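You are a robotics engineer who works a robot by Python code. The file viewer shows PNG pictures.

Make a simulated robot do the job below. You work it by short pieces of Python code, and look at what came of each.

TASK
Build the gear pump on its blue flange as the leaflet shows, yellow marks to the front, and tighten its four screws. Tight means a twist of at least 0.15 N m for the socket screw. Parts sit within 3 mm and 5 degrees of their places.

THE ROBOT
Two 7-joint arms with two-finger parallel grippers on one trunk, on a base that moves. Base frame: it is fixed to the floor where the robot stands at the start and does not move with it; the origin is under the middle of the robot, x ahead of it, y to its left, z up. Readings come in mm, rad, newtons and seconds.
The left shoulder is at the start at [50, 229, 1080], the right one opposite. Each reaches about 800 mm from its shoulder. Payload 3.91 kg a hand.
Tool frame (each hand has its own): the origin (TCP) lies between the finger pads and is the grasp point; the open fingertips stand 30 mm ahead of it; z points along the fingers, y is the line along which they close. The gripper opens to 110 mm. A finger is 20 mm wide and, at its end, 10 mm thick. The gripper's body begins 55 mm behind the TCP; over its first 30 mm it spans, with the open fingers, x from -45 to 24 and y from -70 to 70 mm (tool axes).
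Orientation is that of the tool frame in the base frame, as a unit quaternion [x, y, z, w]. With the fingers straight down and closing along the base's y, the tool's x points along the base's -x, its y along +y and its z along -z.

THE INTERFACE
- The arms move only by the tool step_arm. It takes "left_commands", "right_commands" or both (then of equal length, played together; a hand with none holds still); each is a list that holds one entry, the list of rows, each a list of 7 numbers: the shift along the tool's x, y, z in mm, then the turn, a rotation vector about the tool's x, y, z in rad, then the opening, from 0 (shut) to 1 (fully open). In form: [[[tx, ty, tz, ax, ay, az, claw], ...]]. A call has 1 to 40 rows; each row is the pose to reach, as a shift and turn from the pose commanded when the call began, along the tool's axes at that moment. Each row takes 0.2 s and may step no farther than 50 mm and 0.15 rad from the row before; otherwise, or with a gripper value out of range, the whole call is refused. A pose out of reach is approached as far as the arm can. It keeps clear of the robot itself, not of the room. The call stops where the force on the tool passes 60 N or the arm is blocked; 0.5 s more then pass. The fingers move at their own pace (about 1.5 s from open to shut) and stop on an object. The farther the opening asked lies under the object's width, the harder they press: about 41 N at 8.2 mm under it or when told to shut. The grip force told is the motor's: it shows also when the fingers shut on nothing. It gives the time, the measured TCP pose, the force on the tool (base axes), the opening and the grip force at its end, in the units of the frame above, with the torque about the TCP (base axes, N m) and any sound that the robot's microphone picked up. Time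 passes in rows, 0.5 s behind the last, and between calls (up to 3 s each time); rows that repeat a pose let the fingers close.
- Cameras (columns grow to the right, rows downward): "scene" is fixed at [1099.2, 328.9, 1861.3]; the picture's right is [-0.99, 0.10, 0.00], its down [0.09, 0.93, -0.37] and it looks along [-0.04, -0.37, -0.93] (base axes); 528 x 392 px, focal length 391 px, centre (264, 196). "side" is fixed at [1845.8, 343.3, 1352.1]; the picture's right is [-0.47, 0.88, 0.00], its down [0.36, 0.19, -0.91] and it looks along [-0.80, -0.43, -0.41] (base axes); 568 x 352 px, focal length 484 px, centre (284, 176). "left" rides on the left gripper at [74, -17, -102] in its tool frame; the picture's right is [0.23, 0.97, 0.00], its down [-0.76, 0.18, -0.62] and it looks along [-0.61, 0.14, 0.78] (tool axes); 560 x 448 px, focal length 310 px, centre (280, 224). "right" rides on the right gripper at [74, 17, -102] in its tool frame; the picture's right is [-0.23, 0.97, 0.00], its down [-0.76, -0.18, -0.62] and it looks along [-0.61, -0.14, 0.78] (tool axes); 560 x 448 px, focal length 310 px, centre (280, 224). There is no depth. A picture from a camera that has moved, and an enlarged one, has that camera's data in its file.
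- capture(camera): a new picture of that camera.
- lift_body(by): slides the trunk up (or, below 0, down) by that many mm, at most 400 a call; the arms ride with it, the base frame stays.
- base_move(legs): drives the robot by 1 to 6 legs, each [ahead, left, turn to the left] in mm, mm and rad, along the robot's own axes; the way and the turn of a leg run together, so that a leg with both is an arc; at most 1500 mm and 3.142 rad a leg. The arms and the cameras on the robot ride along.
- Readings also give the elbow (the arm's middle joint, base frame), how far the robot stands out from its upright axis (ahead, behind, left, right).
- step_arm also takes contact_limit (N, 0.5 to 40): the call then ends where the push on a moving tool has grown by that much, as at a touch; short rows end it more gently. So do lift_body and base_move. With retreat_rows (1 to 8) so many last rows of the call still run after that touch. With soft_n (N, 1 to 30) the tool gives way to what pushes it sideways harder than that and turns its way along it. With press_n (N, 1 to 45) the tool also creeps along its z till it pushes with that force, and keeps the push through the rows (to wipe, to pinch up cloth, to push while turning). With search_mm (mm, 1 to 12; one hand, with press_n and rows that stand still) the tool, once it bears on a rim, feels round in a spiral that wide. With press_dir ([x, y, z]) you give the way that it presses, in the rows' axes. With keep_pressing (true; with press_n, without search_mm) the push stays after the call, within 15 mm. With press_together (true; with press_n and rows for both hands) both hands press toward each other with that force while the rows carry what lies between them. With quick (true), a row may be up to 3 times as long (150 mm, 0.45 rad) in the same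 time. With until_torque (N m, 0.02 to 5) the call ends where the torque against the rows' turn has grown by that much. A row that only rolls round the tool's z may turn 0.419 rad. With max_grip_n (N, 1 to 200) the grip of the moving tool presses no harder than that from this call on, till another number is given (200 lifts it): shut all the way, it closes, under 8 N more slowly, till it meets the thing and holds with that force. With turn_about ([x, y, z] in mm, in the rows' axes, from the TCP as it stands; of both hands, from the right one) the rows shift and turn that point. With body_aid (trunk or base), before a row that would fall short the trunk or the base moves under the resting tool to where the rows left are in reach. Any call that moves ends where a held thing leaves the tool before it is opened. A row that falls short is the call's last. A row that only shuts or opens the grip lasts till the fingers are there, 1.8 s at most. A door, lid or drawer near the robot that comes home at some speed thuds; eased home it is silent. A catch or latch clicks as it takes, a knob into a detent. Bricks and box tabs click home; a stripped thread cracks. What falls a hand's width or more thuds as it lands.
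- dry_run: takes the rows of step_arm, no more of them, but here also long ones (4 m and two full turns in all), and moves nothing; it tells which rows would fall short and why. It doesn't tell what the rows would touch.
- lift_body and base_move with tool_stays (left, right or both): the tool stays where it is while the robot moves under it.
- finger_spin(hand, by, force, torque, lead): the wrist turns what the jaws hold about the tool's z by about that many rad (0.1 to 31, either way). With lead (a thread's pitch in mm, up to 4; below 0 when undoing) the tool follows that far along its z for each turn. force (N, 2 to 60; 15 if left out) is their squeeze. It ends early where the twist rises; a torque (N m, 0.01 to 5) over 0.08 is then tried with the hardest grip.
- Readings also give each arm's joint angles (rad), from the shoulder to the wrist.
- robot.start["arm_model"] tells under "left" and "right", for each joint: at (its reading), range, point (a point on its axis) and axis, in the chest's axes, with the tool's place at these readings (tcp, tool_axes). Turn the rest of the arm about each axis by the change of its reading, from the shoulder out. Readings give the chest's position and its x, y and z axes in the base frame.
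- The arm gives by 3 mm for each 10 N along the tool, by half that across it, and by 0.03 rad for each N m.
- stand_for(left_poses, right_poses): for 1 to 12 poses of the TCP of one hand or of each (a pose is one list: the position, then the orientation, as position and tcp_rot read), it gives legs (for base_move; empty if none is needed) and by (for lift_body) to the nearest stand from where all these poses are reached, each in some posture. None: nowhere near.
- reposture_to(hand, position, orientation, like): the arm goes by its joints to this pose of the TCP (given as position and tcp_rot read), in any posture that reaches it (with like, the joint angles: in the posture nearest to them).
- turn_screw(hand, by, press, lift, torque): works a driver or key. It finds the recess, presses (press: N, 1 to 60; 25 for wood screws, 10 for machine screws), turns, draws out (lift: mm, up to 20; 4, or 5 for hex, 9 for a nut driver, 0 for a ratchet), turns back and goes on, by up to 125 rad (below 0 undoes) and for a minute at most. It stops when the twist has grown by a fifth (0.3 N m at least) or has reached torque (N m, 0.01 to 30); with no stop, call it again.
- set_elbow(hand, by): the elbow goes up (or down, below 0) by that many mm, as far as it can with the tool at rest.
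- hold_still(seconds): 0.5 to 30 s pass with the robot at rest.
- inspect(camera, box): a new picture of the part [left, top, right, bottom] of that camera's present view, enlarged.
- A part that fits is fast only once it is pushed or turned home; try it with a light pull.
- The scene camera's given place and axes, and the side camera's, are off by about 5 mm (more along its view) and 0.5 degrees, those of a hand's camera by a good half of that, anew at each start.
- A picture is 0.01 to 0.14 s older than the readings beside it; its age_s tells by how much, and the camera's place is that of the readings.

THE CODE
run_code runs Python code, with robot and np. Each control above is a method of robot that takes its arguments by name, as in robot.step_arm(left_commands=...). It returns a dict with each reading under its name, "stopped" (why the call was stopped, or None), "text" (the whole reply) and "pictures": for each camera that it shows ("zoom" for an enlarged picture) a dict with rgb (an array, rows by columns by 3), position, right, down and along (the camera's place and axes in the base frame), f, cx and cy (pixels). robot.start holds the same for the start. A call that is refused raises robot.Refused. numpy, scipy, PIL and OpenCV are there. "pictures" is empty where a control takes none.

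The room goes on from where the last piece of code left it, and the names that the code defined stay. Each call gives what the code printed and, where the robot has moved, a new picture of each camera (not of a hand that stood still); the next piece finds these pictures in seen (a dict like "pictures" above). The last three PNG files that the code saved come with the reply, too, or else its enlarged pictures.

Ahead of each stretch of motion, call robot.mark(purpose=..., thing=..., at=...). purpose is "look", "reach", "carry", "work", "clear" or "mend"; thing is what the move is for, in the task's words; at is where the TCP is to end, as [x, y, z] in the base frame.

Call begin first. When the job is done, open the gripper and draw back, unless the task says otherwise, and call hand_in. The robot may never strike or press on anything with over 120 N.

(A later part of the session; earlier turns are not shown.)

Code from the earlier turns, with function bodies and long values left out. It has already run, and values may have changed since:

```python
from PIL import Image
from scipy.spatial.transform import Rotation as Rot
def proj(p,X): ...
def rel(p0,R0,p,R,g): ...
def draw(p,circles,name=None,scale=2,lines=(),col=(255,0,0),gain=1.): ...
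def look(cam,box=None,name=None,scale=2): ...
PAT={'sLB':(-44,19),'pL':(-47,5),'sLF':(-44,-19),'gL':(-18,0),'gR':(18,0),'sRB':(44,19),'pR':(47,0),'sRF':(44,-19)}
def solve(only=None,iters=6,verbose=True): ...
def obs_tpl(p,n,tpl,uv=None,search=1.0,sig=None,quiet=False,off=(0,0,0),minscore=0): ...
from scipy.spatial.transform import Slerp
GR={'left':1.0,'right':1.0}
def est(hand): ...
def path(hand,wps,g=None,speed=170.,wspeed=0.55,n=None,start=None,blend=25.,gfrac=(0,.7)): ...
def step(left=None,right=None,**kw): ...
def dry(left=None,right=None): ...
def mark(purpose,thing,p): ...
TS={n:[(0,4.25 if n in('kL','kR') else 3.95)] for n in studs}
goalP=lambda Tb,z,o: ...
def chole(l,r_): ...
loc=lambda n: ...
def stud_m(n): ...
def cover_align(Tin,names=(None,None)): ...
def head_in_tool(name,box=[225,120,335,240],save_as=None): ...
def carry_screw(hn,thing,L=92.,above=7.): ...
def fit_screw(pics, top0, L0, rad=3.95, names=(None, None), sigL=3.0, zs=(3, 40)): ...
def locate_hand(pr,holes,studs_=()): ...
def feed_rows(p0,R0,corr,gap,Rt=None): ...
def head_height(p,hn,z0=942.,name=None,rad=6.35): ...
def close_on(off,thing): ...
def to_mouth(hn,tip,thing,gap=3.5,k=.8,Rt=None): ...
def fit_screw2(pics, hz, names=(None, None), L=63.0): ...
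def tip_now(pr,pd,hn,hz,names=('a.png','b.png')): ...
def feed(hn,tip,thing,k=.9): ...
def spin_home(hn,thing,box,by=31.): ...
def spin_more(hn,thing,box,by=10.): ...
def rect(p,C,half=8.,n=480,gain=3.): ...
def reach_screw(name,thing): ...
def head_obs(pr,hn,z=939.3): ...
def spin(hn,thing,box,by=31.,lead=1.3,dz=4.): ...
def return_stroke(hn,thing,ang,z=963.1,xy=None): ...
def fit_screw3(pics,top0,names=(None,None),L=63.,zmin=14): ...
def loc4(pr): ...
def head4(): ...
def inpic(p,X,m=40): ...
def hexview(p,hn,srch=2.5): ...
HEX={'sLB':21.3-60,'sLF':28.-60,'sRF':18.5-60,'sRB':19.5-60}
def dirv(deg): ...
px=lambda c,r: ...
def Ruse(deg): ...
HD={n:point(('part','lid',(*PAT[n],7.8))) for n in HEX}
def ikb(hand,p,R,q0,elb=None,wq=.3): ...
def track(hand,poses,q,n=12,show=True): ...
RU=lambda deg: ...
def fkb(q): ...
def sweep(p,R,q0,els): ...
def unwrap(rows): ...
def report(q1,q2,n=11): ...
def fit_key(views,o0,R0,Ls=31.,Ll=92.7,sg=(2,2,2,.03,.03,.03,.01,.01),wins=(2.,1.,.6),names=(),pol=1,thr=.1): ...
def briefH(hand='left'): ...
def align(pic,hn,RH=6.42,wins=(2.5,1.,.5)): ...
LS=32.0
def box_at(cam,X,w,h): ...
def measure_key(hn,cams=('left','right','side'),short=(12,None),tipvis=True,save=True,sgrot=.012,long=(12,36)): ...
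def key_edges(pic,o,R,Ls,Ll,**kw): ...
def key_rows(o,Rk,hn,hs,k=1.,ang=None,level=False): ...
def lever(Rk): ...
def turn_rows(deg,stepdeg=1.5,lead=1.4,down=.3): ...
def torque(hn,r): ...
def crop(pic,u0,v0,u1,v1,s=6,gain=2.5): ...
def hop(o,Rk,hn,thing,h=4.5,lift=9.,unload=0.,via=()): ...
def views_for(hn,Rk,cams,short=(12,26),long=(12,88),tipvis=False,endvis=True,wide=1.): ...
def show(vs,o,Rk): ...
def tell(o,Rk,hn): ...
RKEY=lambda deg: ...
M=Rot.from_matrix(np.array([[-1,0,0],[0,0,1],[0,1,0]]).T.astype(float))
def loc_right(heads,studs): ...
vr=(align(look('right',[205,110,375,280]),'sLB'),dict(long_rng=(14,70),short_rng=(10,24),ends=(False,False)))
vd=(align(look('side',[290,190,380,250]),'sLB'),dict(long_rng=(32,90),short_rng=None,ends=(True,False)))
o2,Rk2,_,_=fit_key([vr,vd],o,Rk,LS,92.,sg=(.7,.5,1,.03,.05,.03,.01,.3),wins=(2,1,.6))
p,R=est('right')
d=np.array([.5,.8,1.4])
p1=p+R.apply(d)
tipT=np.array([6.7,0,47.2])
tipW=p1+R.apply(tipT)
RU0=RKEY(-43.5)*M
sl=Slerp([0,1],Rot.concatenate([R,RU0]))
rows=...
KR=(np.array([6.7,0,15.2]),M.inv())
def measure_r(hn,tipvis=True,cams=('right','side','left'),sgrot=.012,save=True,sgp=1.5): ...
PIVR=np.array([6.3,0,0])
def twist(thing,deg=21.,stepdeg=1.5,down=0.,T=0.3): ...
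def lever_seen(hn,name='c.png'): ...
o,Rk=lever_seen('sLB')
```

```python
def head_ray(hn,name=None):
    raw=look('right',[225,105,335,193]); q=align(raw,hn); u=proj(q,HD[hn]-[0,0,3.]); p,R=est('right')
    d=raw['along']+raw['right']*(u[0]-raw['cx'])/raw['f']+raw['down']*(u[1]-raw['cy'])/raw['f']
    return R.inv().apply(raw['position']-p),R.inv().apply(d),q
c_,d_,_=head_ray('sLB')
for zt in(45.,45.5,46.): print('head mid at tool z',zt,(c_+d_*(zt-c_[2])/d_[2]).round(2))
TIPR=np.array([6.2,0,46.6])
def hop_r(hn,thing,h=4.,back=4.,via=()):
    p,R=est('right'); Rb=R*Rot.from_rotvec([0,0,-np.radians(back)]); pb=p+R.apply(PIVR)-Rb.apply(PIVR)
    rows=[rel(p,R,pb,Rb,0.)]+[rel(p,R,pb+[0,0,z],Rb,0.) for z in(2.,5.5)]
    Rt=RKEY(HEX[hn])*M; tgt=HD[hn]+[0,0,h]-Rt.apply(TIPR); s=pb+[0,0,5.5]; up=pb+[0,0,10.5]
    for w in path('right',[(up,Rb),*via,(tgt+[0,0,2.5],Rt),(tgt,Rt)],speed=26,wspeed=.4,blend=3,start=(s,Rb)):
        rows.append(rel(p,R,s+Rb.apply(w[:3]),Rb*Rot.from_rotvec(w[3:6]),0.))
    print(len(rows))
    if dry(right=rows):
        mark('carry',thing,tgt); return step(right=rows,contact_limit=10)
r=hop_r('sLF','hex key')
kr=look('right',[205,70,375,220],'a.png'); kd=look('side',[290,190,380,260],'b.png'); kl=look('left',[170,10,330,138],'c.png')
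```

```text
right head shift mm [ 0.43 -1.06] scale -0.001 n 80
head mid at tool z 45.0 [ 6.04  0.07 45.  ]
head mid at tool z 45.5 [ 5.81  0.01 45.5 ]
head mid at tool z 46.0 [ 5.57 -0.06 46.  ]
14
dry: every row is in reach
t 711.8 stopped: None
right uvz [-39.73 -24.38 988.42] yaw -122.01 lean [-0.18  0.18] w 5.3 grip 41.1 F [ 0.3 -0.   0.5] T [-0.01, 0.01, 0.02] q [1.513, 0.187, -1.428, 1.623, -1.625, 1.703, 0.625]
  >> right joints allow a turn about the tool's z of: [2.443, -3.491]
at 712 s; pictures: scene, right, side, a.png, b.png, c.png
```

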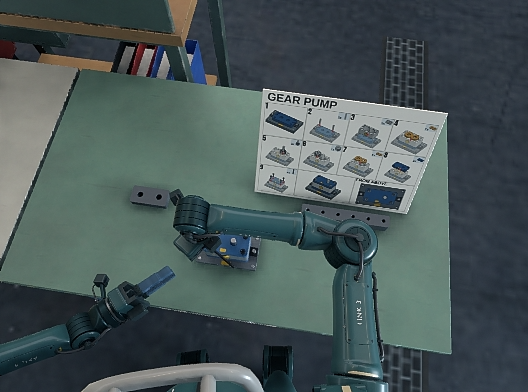

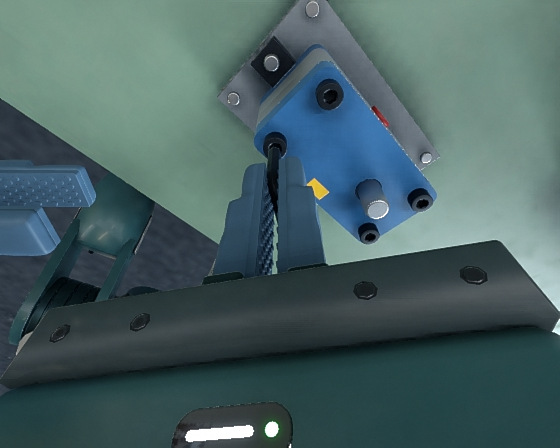

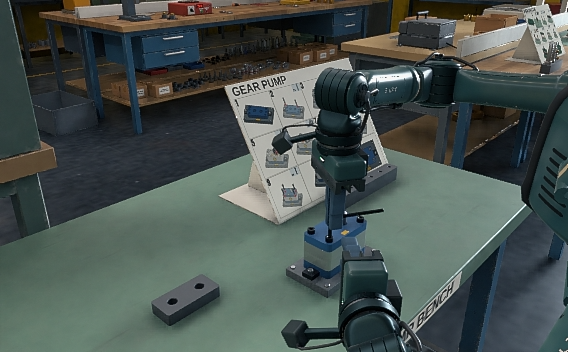

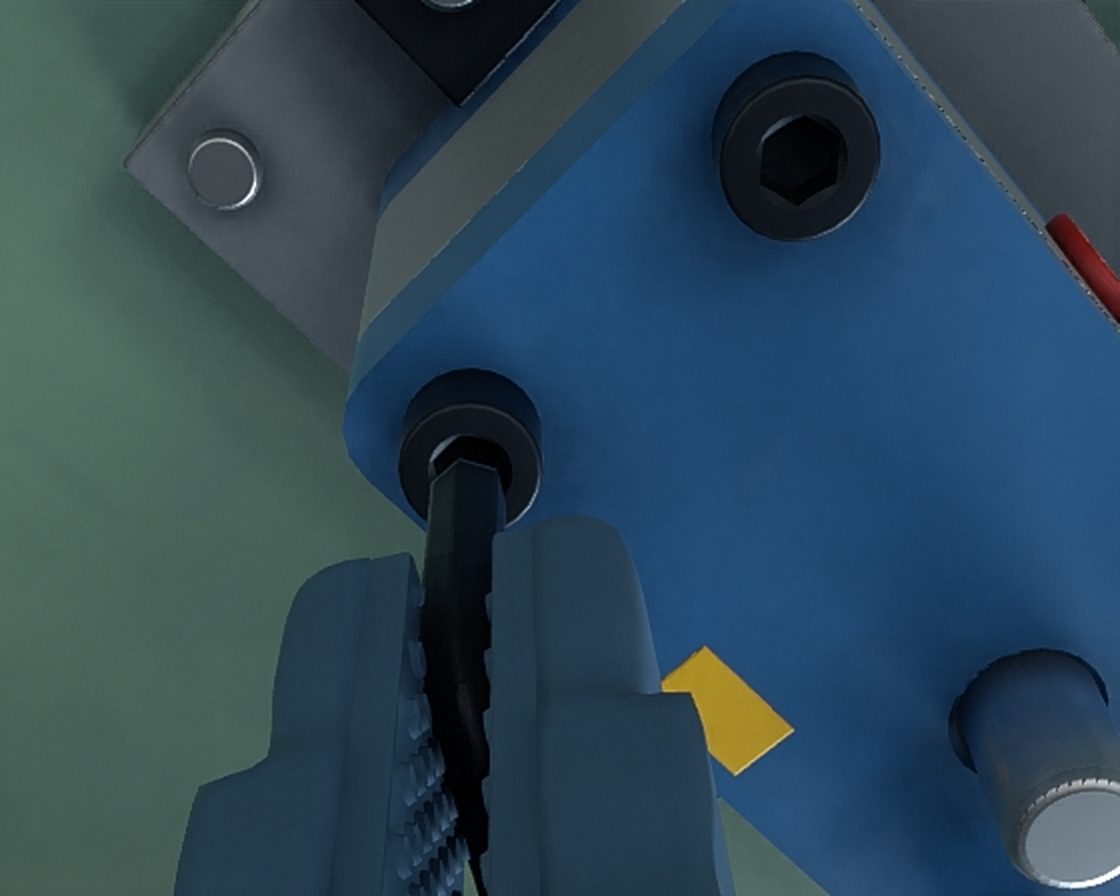

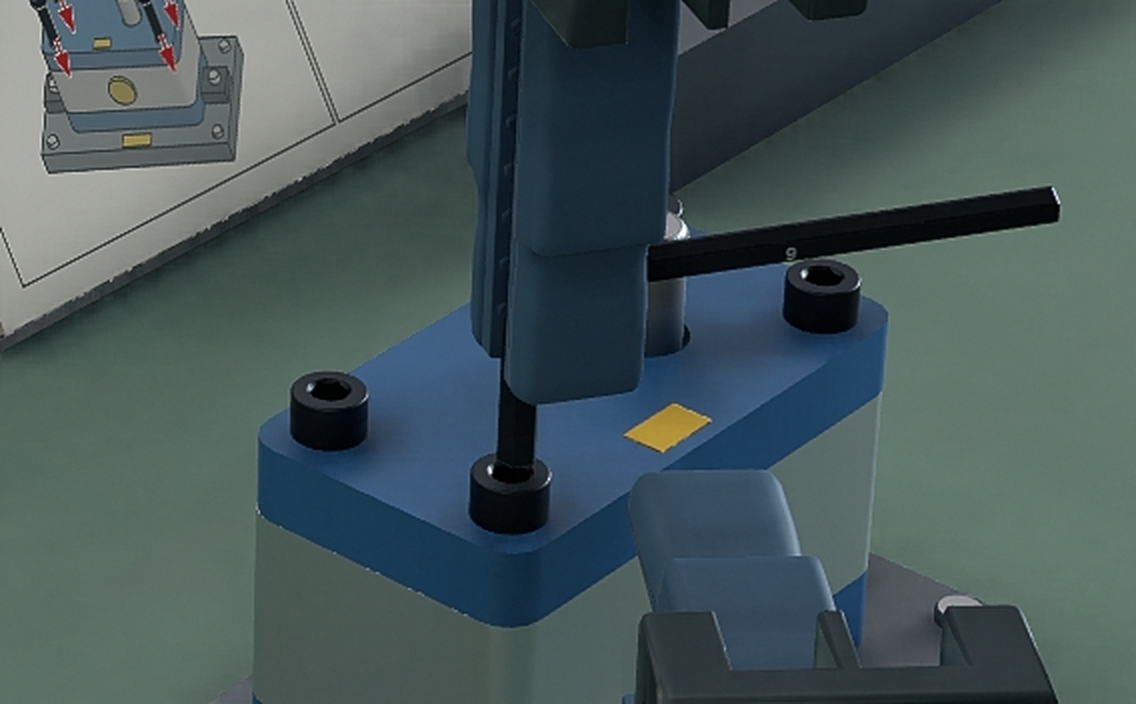

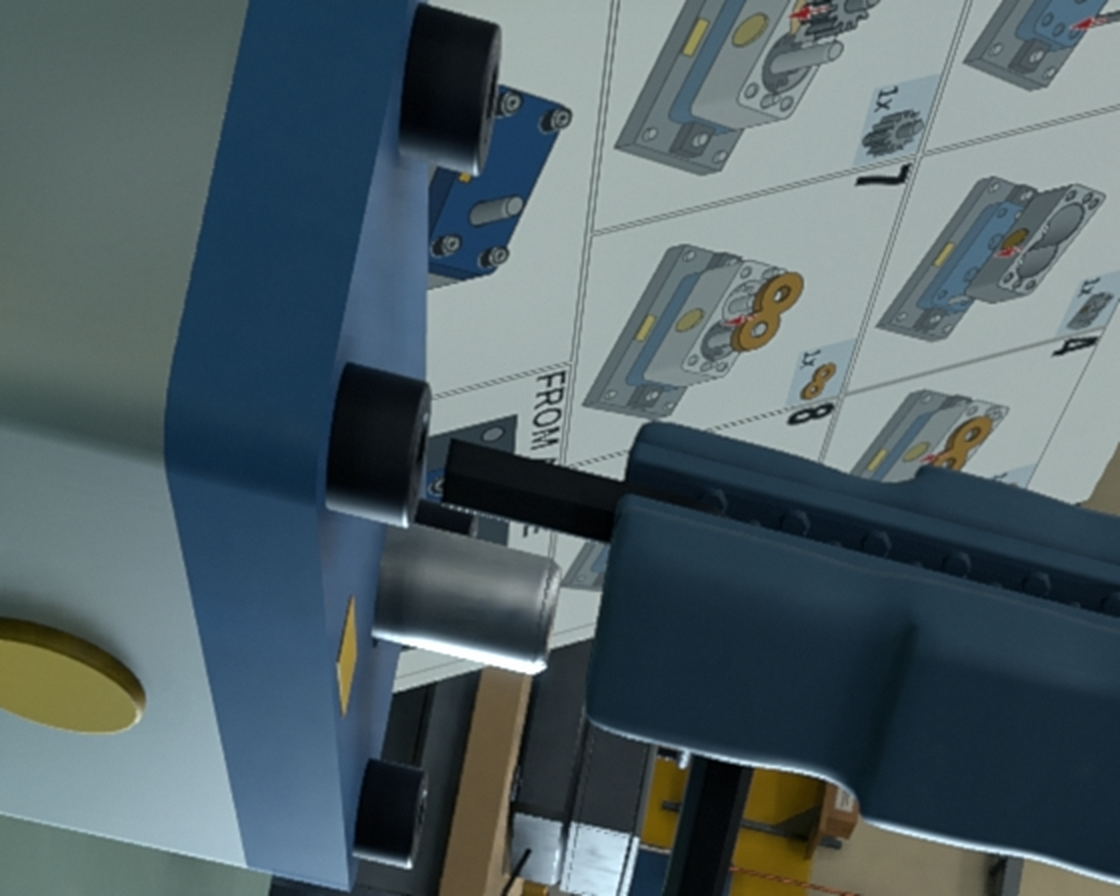

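```python
TIPR=np.array([5.9,0.03,46.6]); KR=(TIPR-[0,0,LS],M.inv())
def measure3(hn,cams=('side','left'),tipvis=True):
    p,R=est('right'); o=p+R.apply(KR[0]); Rk=R*KR[1]; vs=[]
    c_,d_,q=head_ray(hn)
    for cam in cams:
        if cam=='side': vs.append((align(look('side',box_at('side',HD[hn]+[0,0,18]+Rk.apply([40,0,0]),90,56)),hn),dict(long_rng=(26,90),short_rng=(22,31) if tipvis else (21,26),ends=(True,False))))
        if cam=='left': vs.append((align(look('left',box_at('left',HD[hn]+[0,0,18]+Rk.apply([15,0,0]),110,88)),hn),dict(long_rng=(24,45),short_rng=(18,31 if tipvis else 26),ends=(False,tipvis))))
    for it in range(3):
        o,Rk,_,_=fit_key(vs,o,Rk,LS,91.8,sg=(1.5,1.5,.03,.001,.002,.006,.01,.01),wins=(2.,1.,.5) if it==0 else (.8,.5))
        tip=o+Rk.apply([0,LS,0]); gap=tip[2]-HD[hn][2]; hz=TIPR[2]+gap+3; hx=c_+d_*(hz-c_[2])/d_[2]
        ang=lever(Rk); dr=R.apply(TIPR+[0,0,gap+3]-hx); dz=dr@dirv(ang+90)
        if it<2: o=o+dirv(ang+90)*(dz-(tip-HD[hn])@dirv(ang+90))
    show(vs,o,Rk); tell(o,Rk,hn); print('hand camera: da %.2f dz %.2f'%(dr@dirv(ang),dz))
    Image.fromarray(draw(q,[],gain=2.)).save('c.png')
    da=.7*((tip-HD[hn])@dirv(ang))+.3*(dr@dirv(ang)); o=o+dirv(ang)*(da-(tip-HD[hn])@dirv(ang))
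    return o,Rk
im,_=hexview(look('right',[285,60,375,132]),'sLB'); Image.fromarray(im).save('d.png')
o,Rk=measure3('sLF')
Image.fromarray(im).save('c.png')
```

```text
right head shift mm [ 0.42 -0.42] scale -0.002 n 95
  side head shift mm [-0.17 -0.1 ] scale -0.002 n 96
  left head shift mm [-0.16 -0.72] scale 0.000 n 61
key fit: shift [-0.09 -0.29 -0.01] turn deg [-0.02  0.05 -0.83] Ls 32.00 Ll 91.80 n [149, 46] med 0.16
key fit: shift [-0.27 -0.14 -0.  ] turn deg [-0.02 -0.   -0.11] Ls 32.00 Ll 91.80 n [150, 44] med 0.14
key fit: shift [-0.01  0.02 -0.  ] turn deg [-0.02  0.02 -0.02] Ls 32.00 Ll 91.80 n [151, 45] med 0.15
tip-head (a,z,up) [ 0.76 -0.41  3.11] lever -32.05 socket -32.0 leg leans (a,z) deg [-0.73  0.01]
hand camera: da 0.74 dz -0.40
at 712 s; pictures: a.png, b.png, c.png
```

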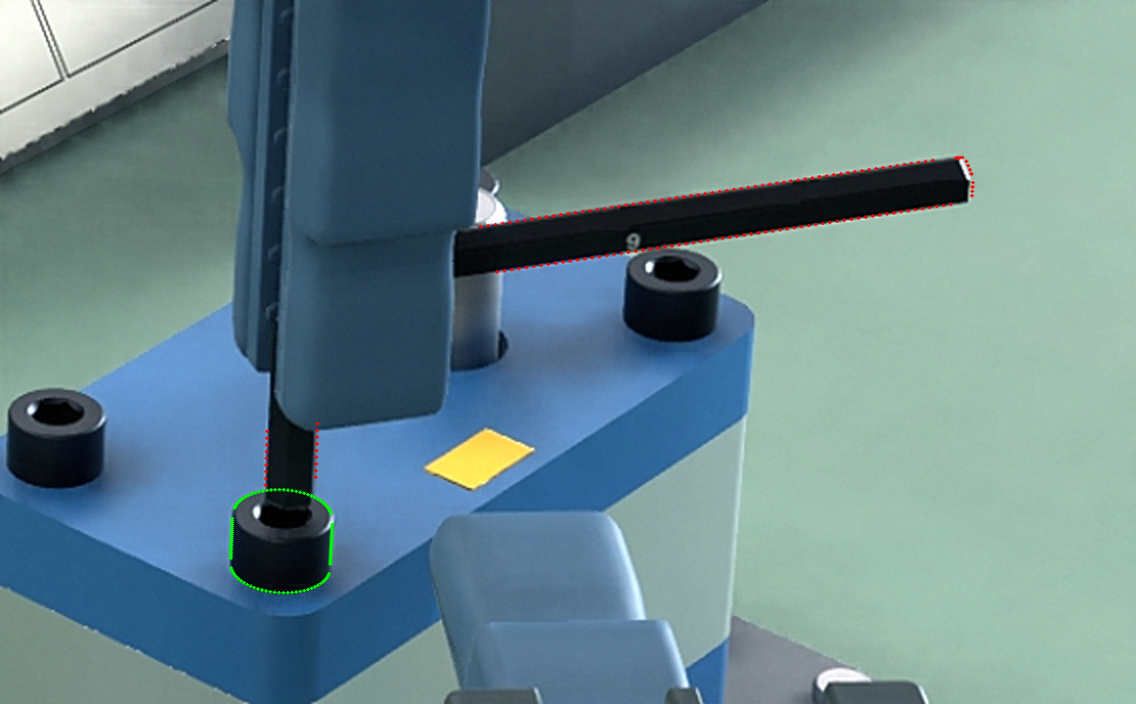

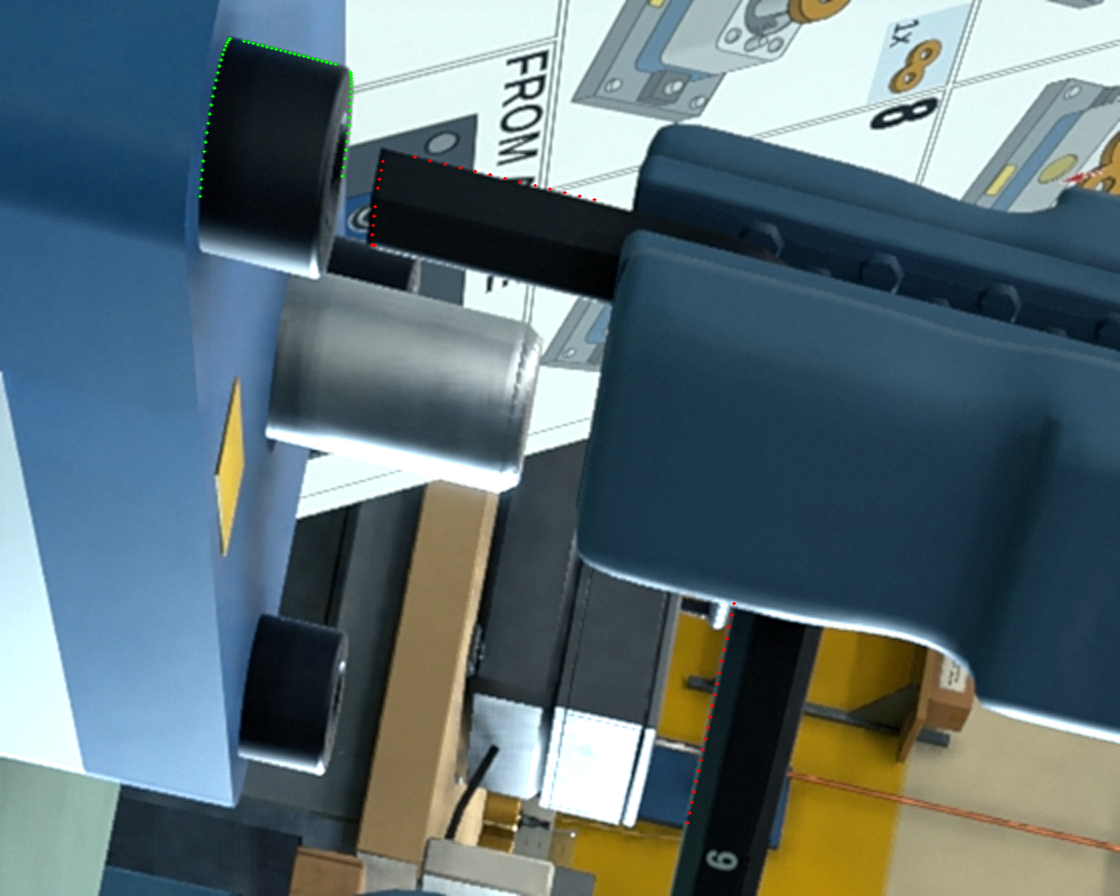

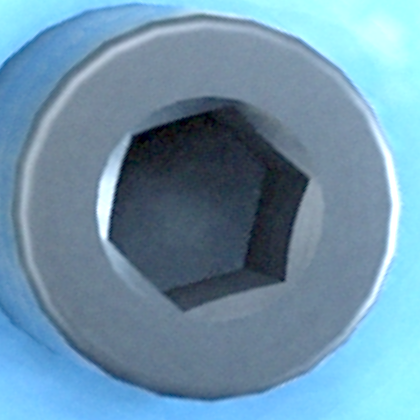

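```python
def insert_r(o,Rk,hn,k=.8,depth=4.1):
    p,R=est('right'); tip=o+Rk.apply([0,LS,0]); c=(HD[hn]-tip)*[k,k,0]; gap=tip[2]-HD[hn][2]
    n=int(np.ceil((gap-.5+depth)/1.3)); ds=[.5]+list(np.linspace(.5,gap+depth,n+1)[1:])
    rows=[rel(p,R,p+c-[0,0,d],R,0.) for d in ds]
    mark('carry','hex key',p+c-[0,0,gap+depth]); return step(right=rows,contact_limit=4)
r=insert_r(o,Rk,'sLF')
o,Rk=measure3('sLF',tipvis=False)
```

```text
t 713.8 stopped: stopped in row 7 (right hand): the force on the tool changed by as much as was asked; the commanded pose now lies on the row's line, as far along as the tool got
right uvz [-40.52 -23.67 984.62] yaw -121.99 lean [-0.15  0.16] w 5.3 grip 40.9 F [ 0.3  0.6 -1.1] T [0.03, 0.0, -0.01] q [1.508, 0.185, -1.433, 1.618, -1.63, 1.698, 0.621]
  >> right joints allow a turn about the tool's z of: [2.443, -3.491]
  >> stopped in row 7 (right hand): the force on the tool changed by as much as was asked; the commanded pose now lies on the row's line, as far along as the tool got
  right head shift mm [ 0.54 -0.8 ] scale -0.001 n 84
  side head shift mm [-0.16 -0.09] scale -0.002 n 96
  left head shift mm [-0.17 -0.74] scale 0.000 n 60
key fit: shift [ 0.24 -0.96 -0.  ] turn deg [-0.02 -0.08 -0.62] Ls 32.00 Ll 91.80 n [136, 28] med 0.16
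key fit: shift [-0.25 -0.11 -0.  ] turn deg [-0.02 -0.06 -0.08] Ls 32.00 Ll 91.80 n [137, 28] med 0.15
key fit: shift [ 0.01  0.01 -0.  ] turn deg [-0.02 -0.05  0.04] Ls 32.00 Ll 91.80 n [138, 28] med 0.15
tip-head (a,z,up) [-0.13 -0.21 -0.2 ] lever -31.79 socket -32.0 leg leans (a,z) deg [-0.45  0.01]
hand camera: da -0.21 dz -0.19
at 714 s; pictures: scene, right, side, a.png, b.png, c.png
```

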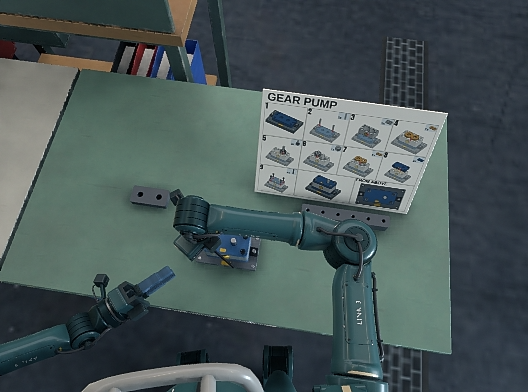

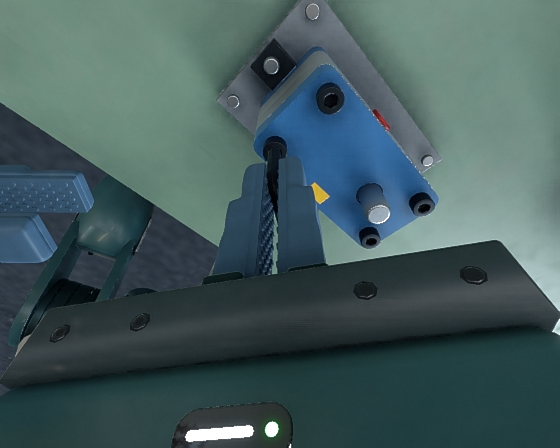

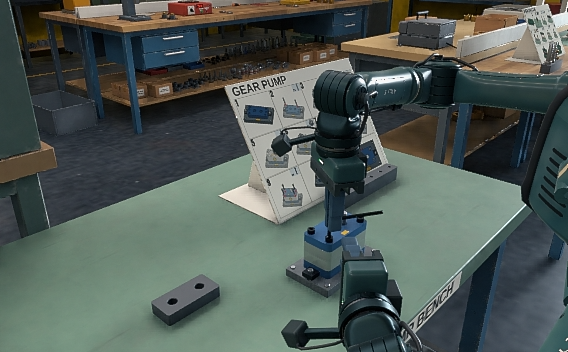

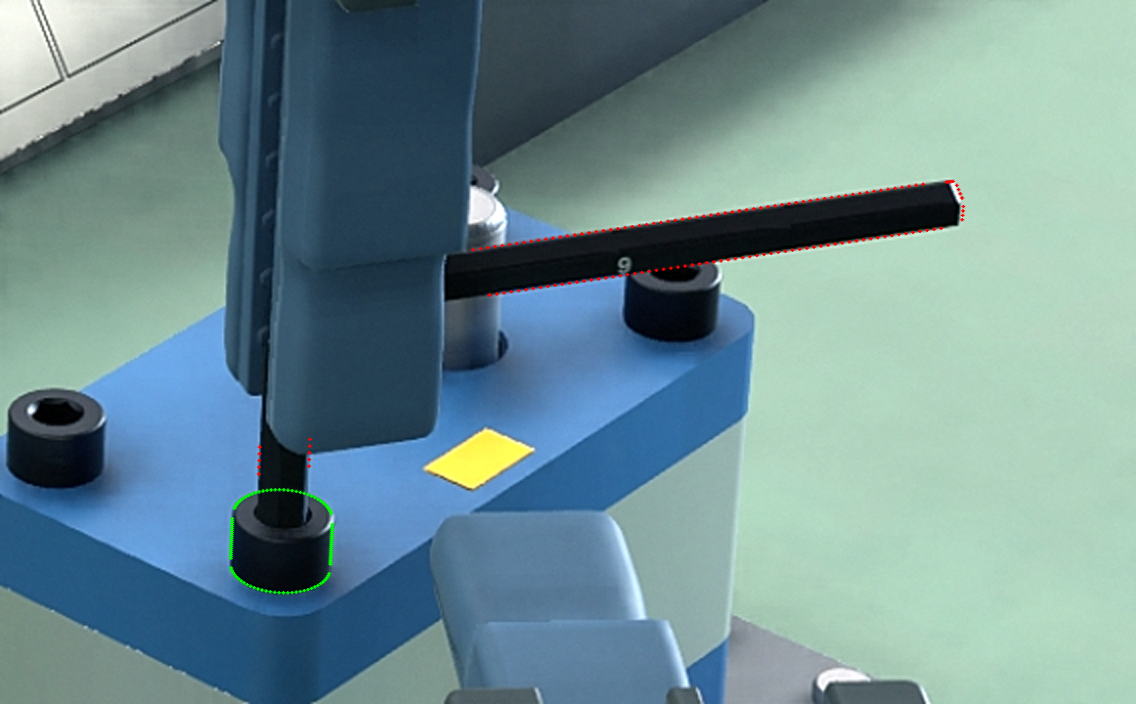

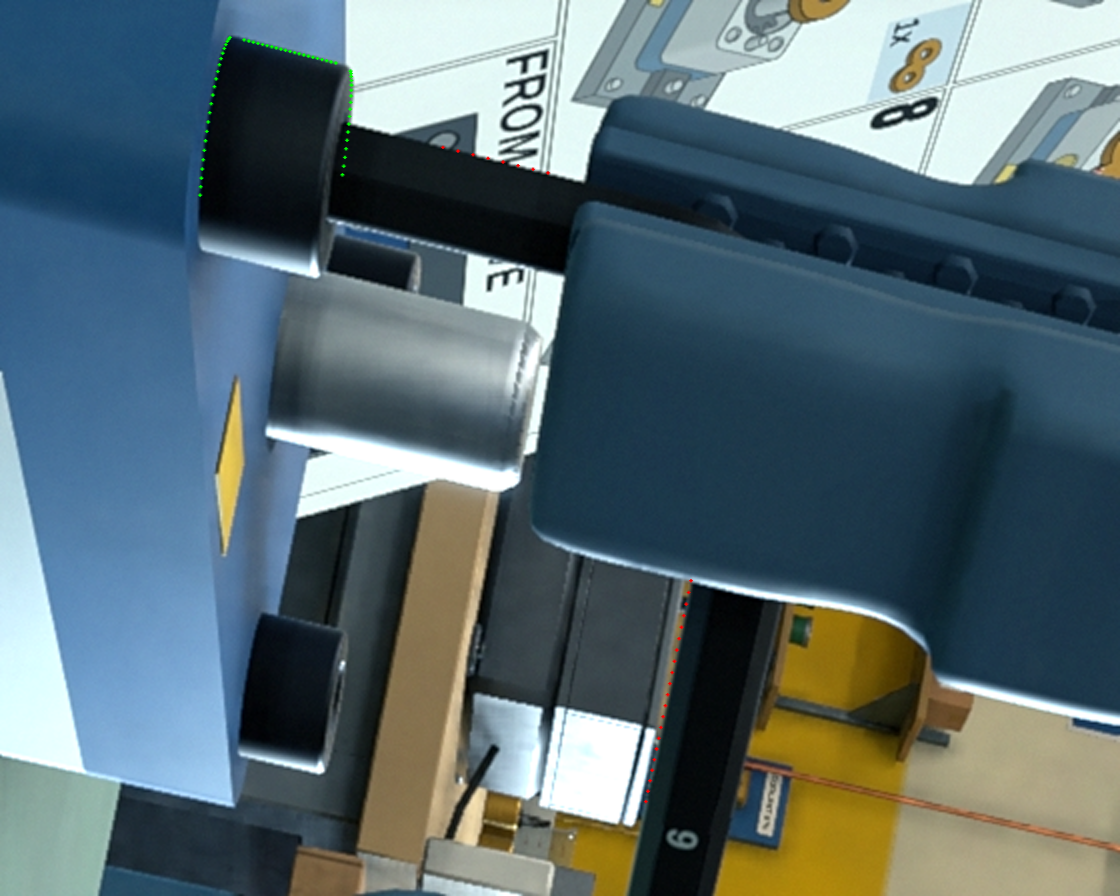

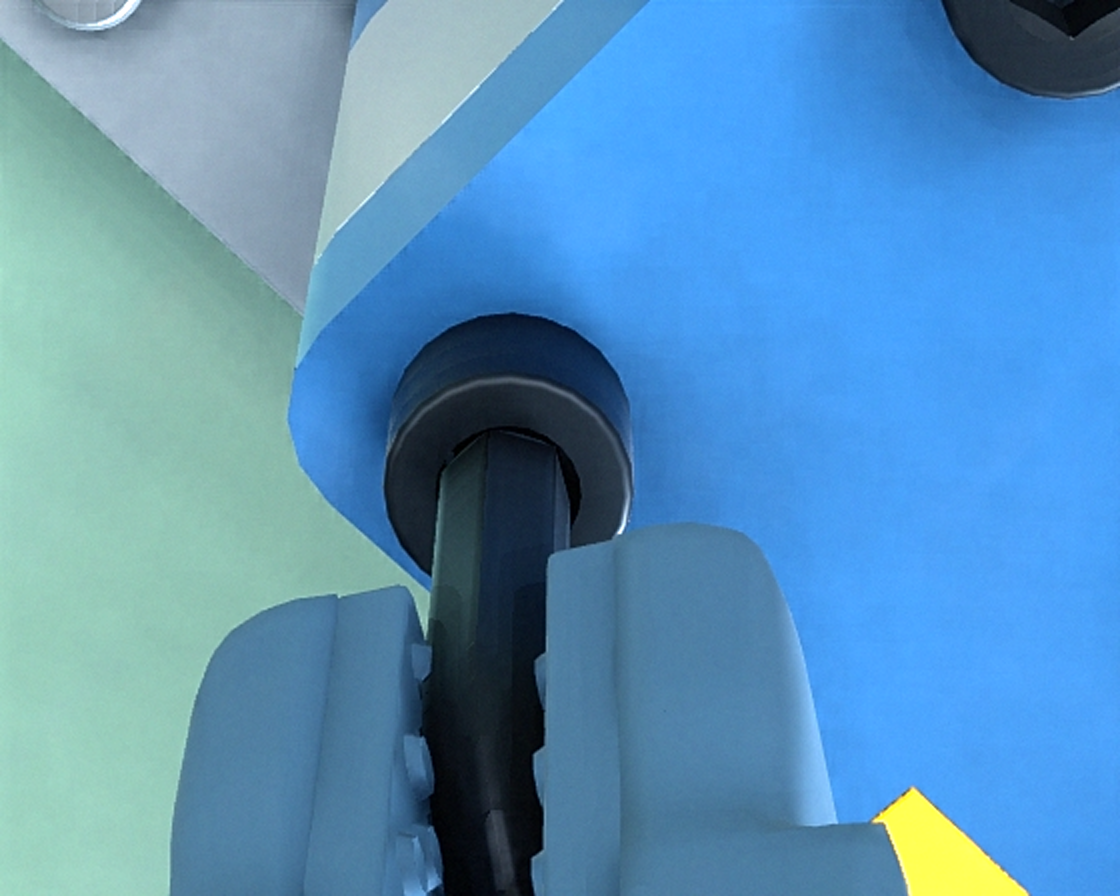

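```python
p,R=est('right'); rows=[[-.2,.35,z,0,0,0,0.] for z in(-.1,.9,2.,3.,4.)]
mark('carry','hex key',p+R.apply(rows[-1][:3])); r=step(right=rows,contact_limit=7)
o,Rk=measure3('sLF',tipvis=False)
```

```text
t 715.2 stopped: None
right uvz [-40.1  -23.8  981.83] yaw -121.95 lean [-0.43  0.19] w 5.3 grip 40.9 F [-2.7 -0.4  0.5] T [-0.01, -0.13, 0.02] q [1.501, 0.19, -1.435, 1.625, -1.637, 1.689, 0.621]
  >> right joints allow a turn about the tool's z of: [2.443, -3.491]
  right head shift mm [ 0.13 -0.55] scale -0.000 n 85
  side head shift mm [-0.16 -0.1 ] scale -0.002 n 99
  left head shift mm [-0.02 -0.75] scale 0.000 n 61
key fit: shift [ 0.1  -0.76 -0.01] turn deg [-0.02  0.03 -0.57] Ls 32.00 Ll 91.80 n [135, 28] med 0.13
key fit: shift [-0.11  0.05 -0.01] turn deg [-0.02  0.03 -0.11] Ls 32.00 Ll 91.80 n [135, 28] med 0.12
key fit: shift [-0.02  0.01 -0.01] turn deg [-0.02  0.03 -0.03] Ls 32.00 Ll 91.80 n [136, 28] med 0.12
tip-head (a,z,up) [ 0.08  0.1  -3.33] lever -32.05 socket -32.0 leg leans (a,z) deg [-0.25  0.12]
hand camera: da -0.07 dz 0.12
at 715 s; pictures: scene, right, side, a.png, b.png, c.png
```

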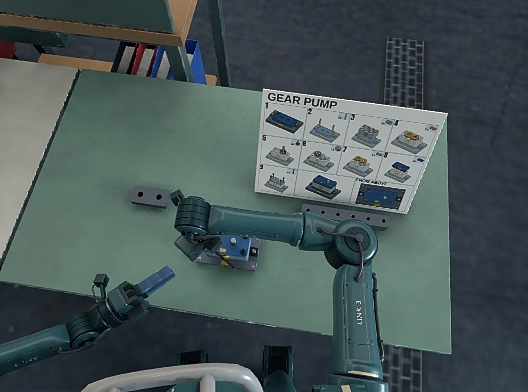

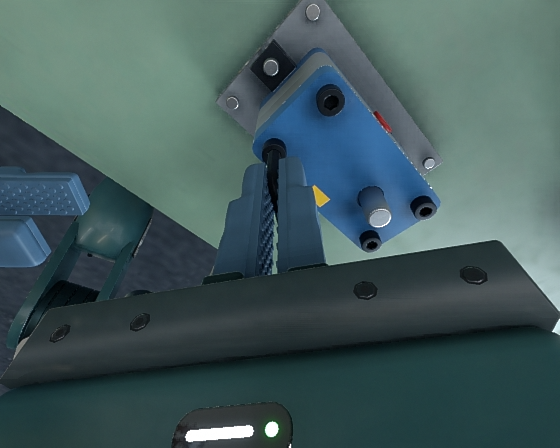

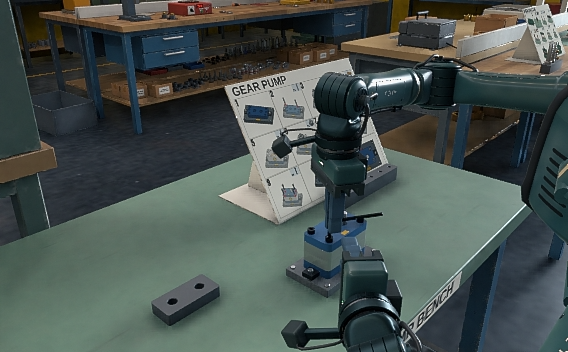

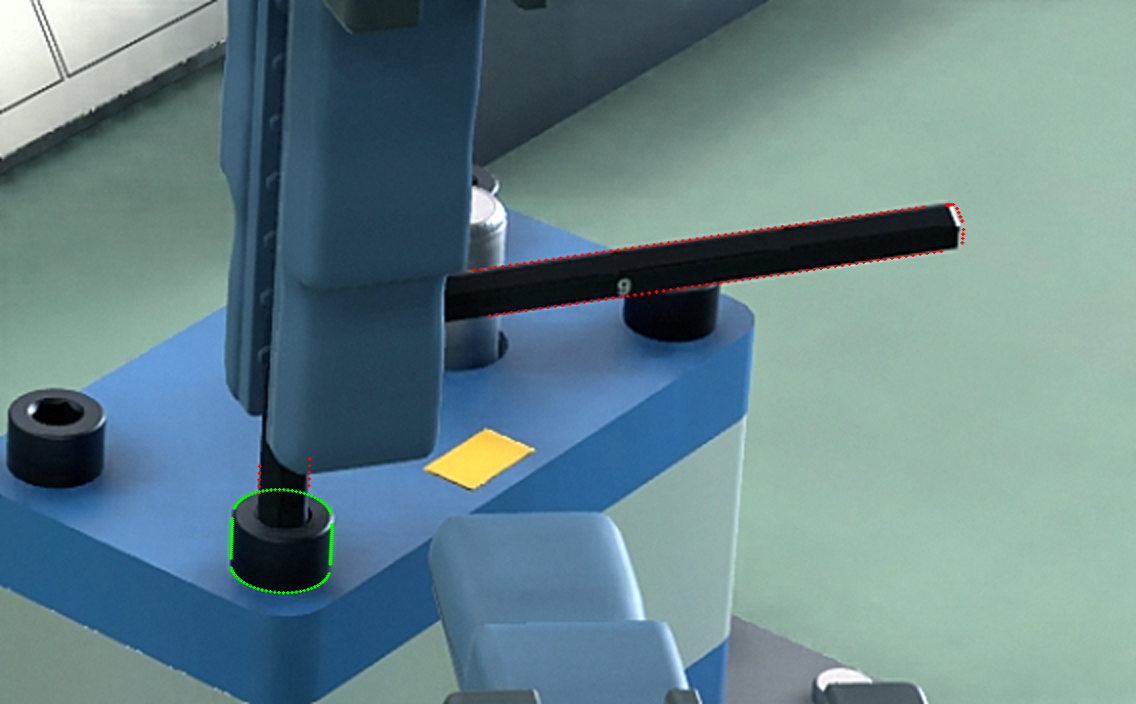

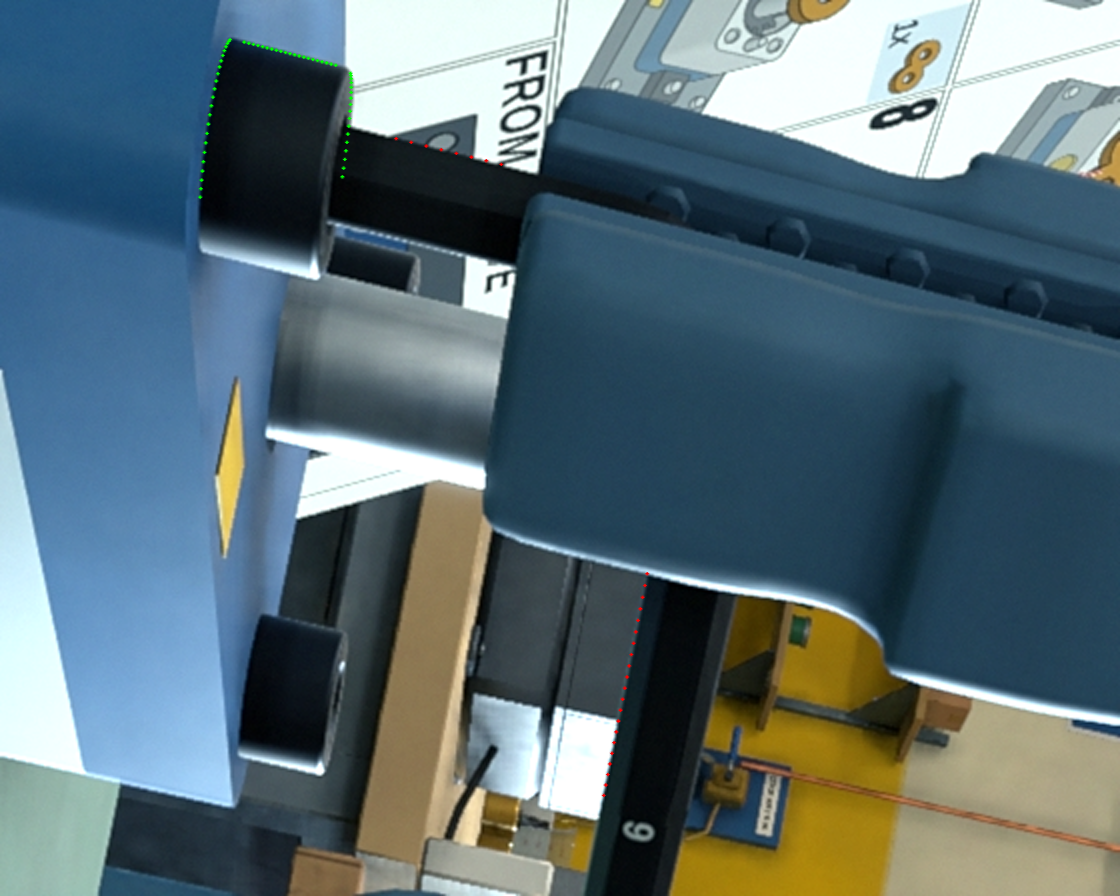

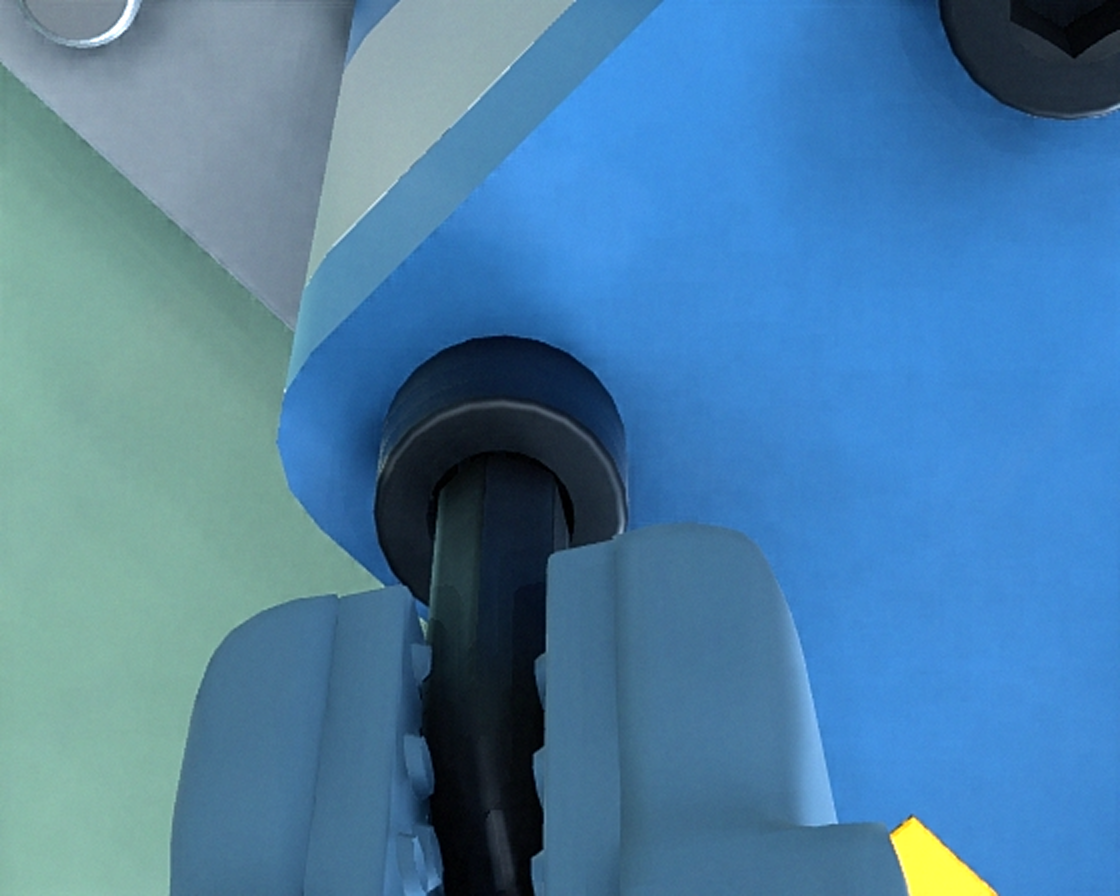

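```python
PIVR=np.array([5.9,0,0])
r=twist('screw 3',down=.7)
o,Rk=lever_seen('sLF')
```

```text
t 717.2 stopped: stopped in row 6 (right hand): the torque grew by the amount asked; the commanded pose is now the measured one
right uvz [-40.45 -24.26 980.7 ] yaw -130.07 lean [-0.15  0.06] w 5.4 grip 41.5 F [-0.3  1.3  0.4] T [-0.03, -0.07, 0.18] q [1.499, 0.185, -1.435, 1.62, -1.637, 1.695, 0.763]
  >> right joints allow a turn about the tool's z of: [2.269, -3.665]
  >> stopped in row 6 (right hand): the torque grew by the amount asked; the commanded pose is now the measured one
hand turned 8.1 deg
  side head shift mm [-0.15 -0.1 ] scale -0.001 n 100
key fit: shift [-0.53 -0.72 -0.4 ] turn deg [-0.9  -1.27 -0.6 ] Ls 32.00 Ll 91.80 n [137, 88] med 0.09
tip-head (a,z,up) [-0.3  -0.38 -4.46] lever -38.79 socket -32.0 leg leans (a,z) deg [-0.44  0.96]
turn in tool deg [ 0.9  -0.6  -1.27]
at 717 s; pictures: scene, right, side, a.png, b.png
```

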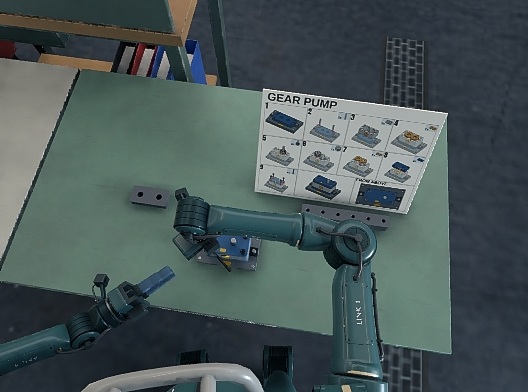

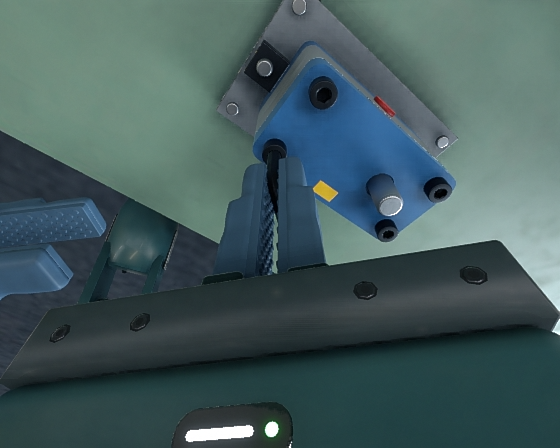

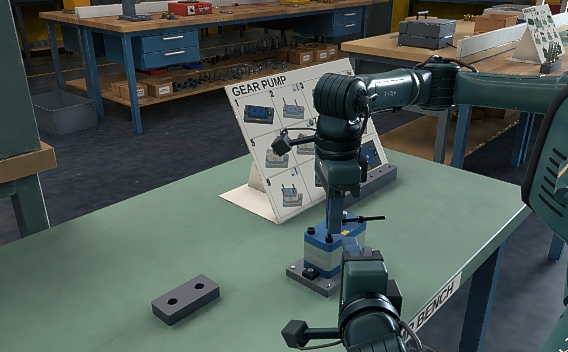

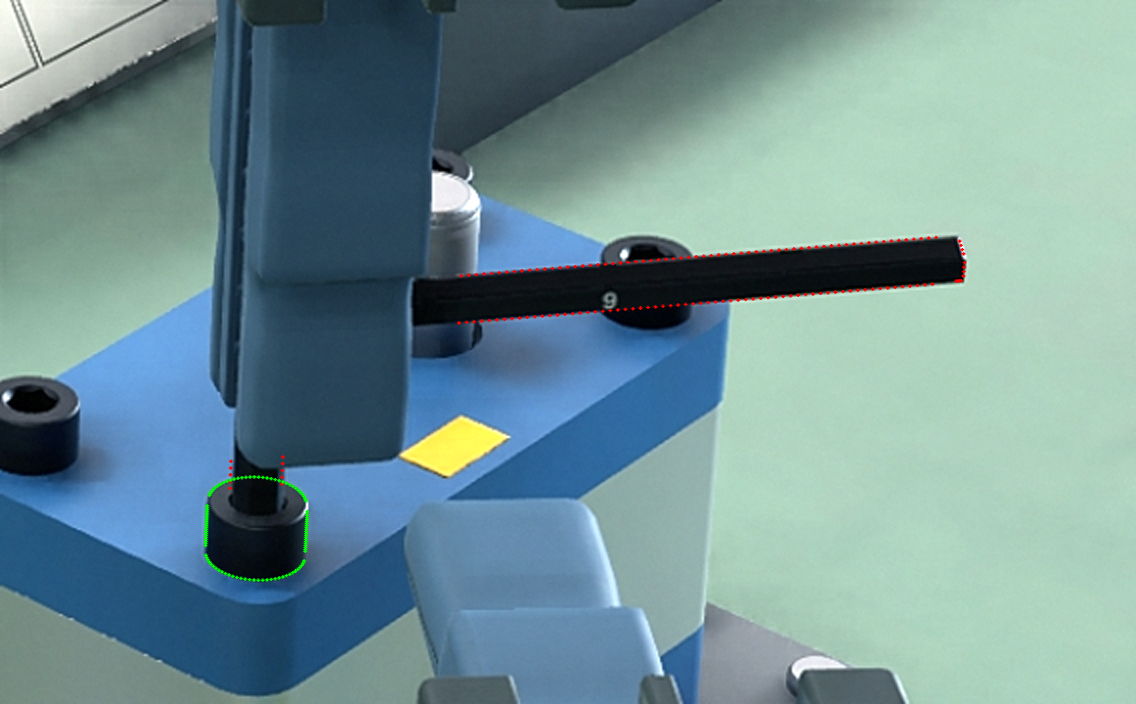

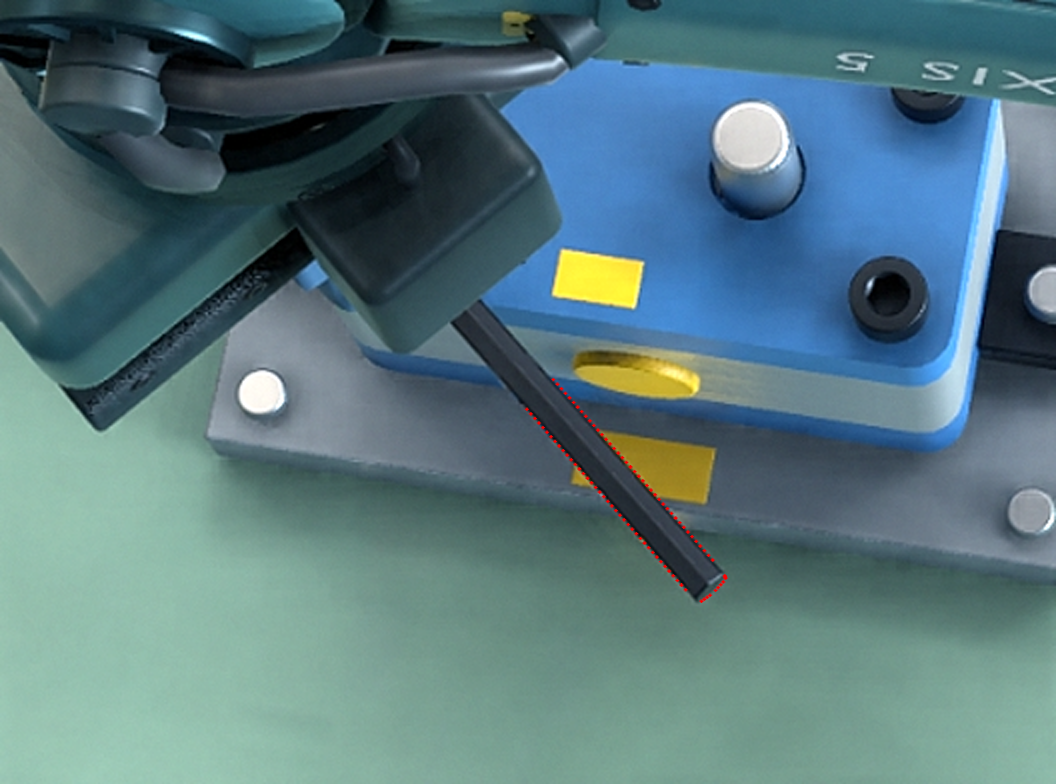

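```python
r=hop_r('sRF','hex key',h=3.5,back=4.5)
im,_=hexview(look('right',box_at('right',HD['sLF'],90,72)),'sLF') if inpic(look('right'),HD['sLF'],10) else (None,None)
o,Rk=measure3('sRF')
```

```text
24
dry: every row is in reach
t 722.4 stopped: None
right uvz [ 46.99 -23.72 988.71] yaw -131.43 lean [0.05 0.19] w 5.3 grip 41.0 F [-0.3 -0.1  0.1] T [0.0, -0.02, -0.01] q [1.492, 0.463, -1.401, 1.88, -1.6, 1.721, 0.77]
  >> right joints allow a turn about the tool's z of: [2.269, -3.665]
  right head shift mm [ 0.11 -0.47] scale -0.002 n 92
  side head shift mm [-0.08 -0.06] scale -0.003 n 101
  left head shift mm [-0.15 -0.35] scale -0.001 n 55
key fit: shift [-0.39 -0.74 -0.  ] turn deg [ 0.02 -0.02 -0.74] Ls 32.00 Ll 91.80 n [147, 45] med 0.18
key fit: shift [-0.11  0.14 -0.  ] turn deg [ 0.02  0.02 -0.19] Ls 32.00 Ll 91.80 n [147, 45] med 0.18
key fit: shift [-0.04  0.03 -0.  ] turn deg [ 0.02  0.03 -0.05] Ls 32.00 Ll 91.80 n [147, 44] med 0.19
tip-head (a,z,up) [-0.88  0.73  3.58] lever -41.51 socket -41.5 leg leans (a,z) deg [-0.91 -0.21]
hand camera: da -0.70 dz 0.72
at 722 s; pictures: scene, right, side, a.png, b.png, c.png
```

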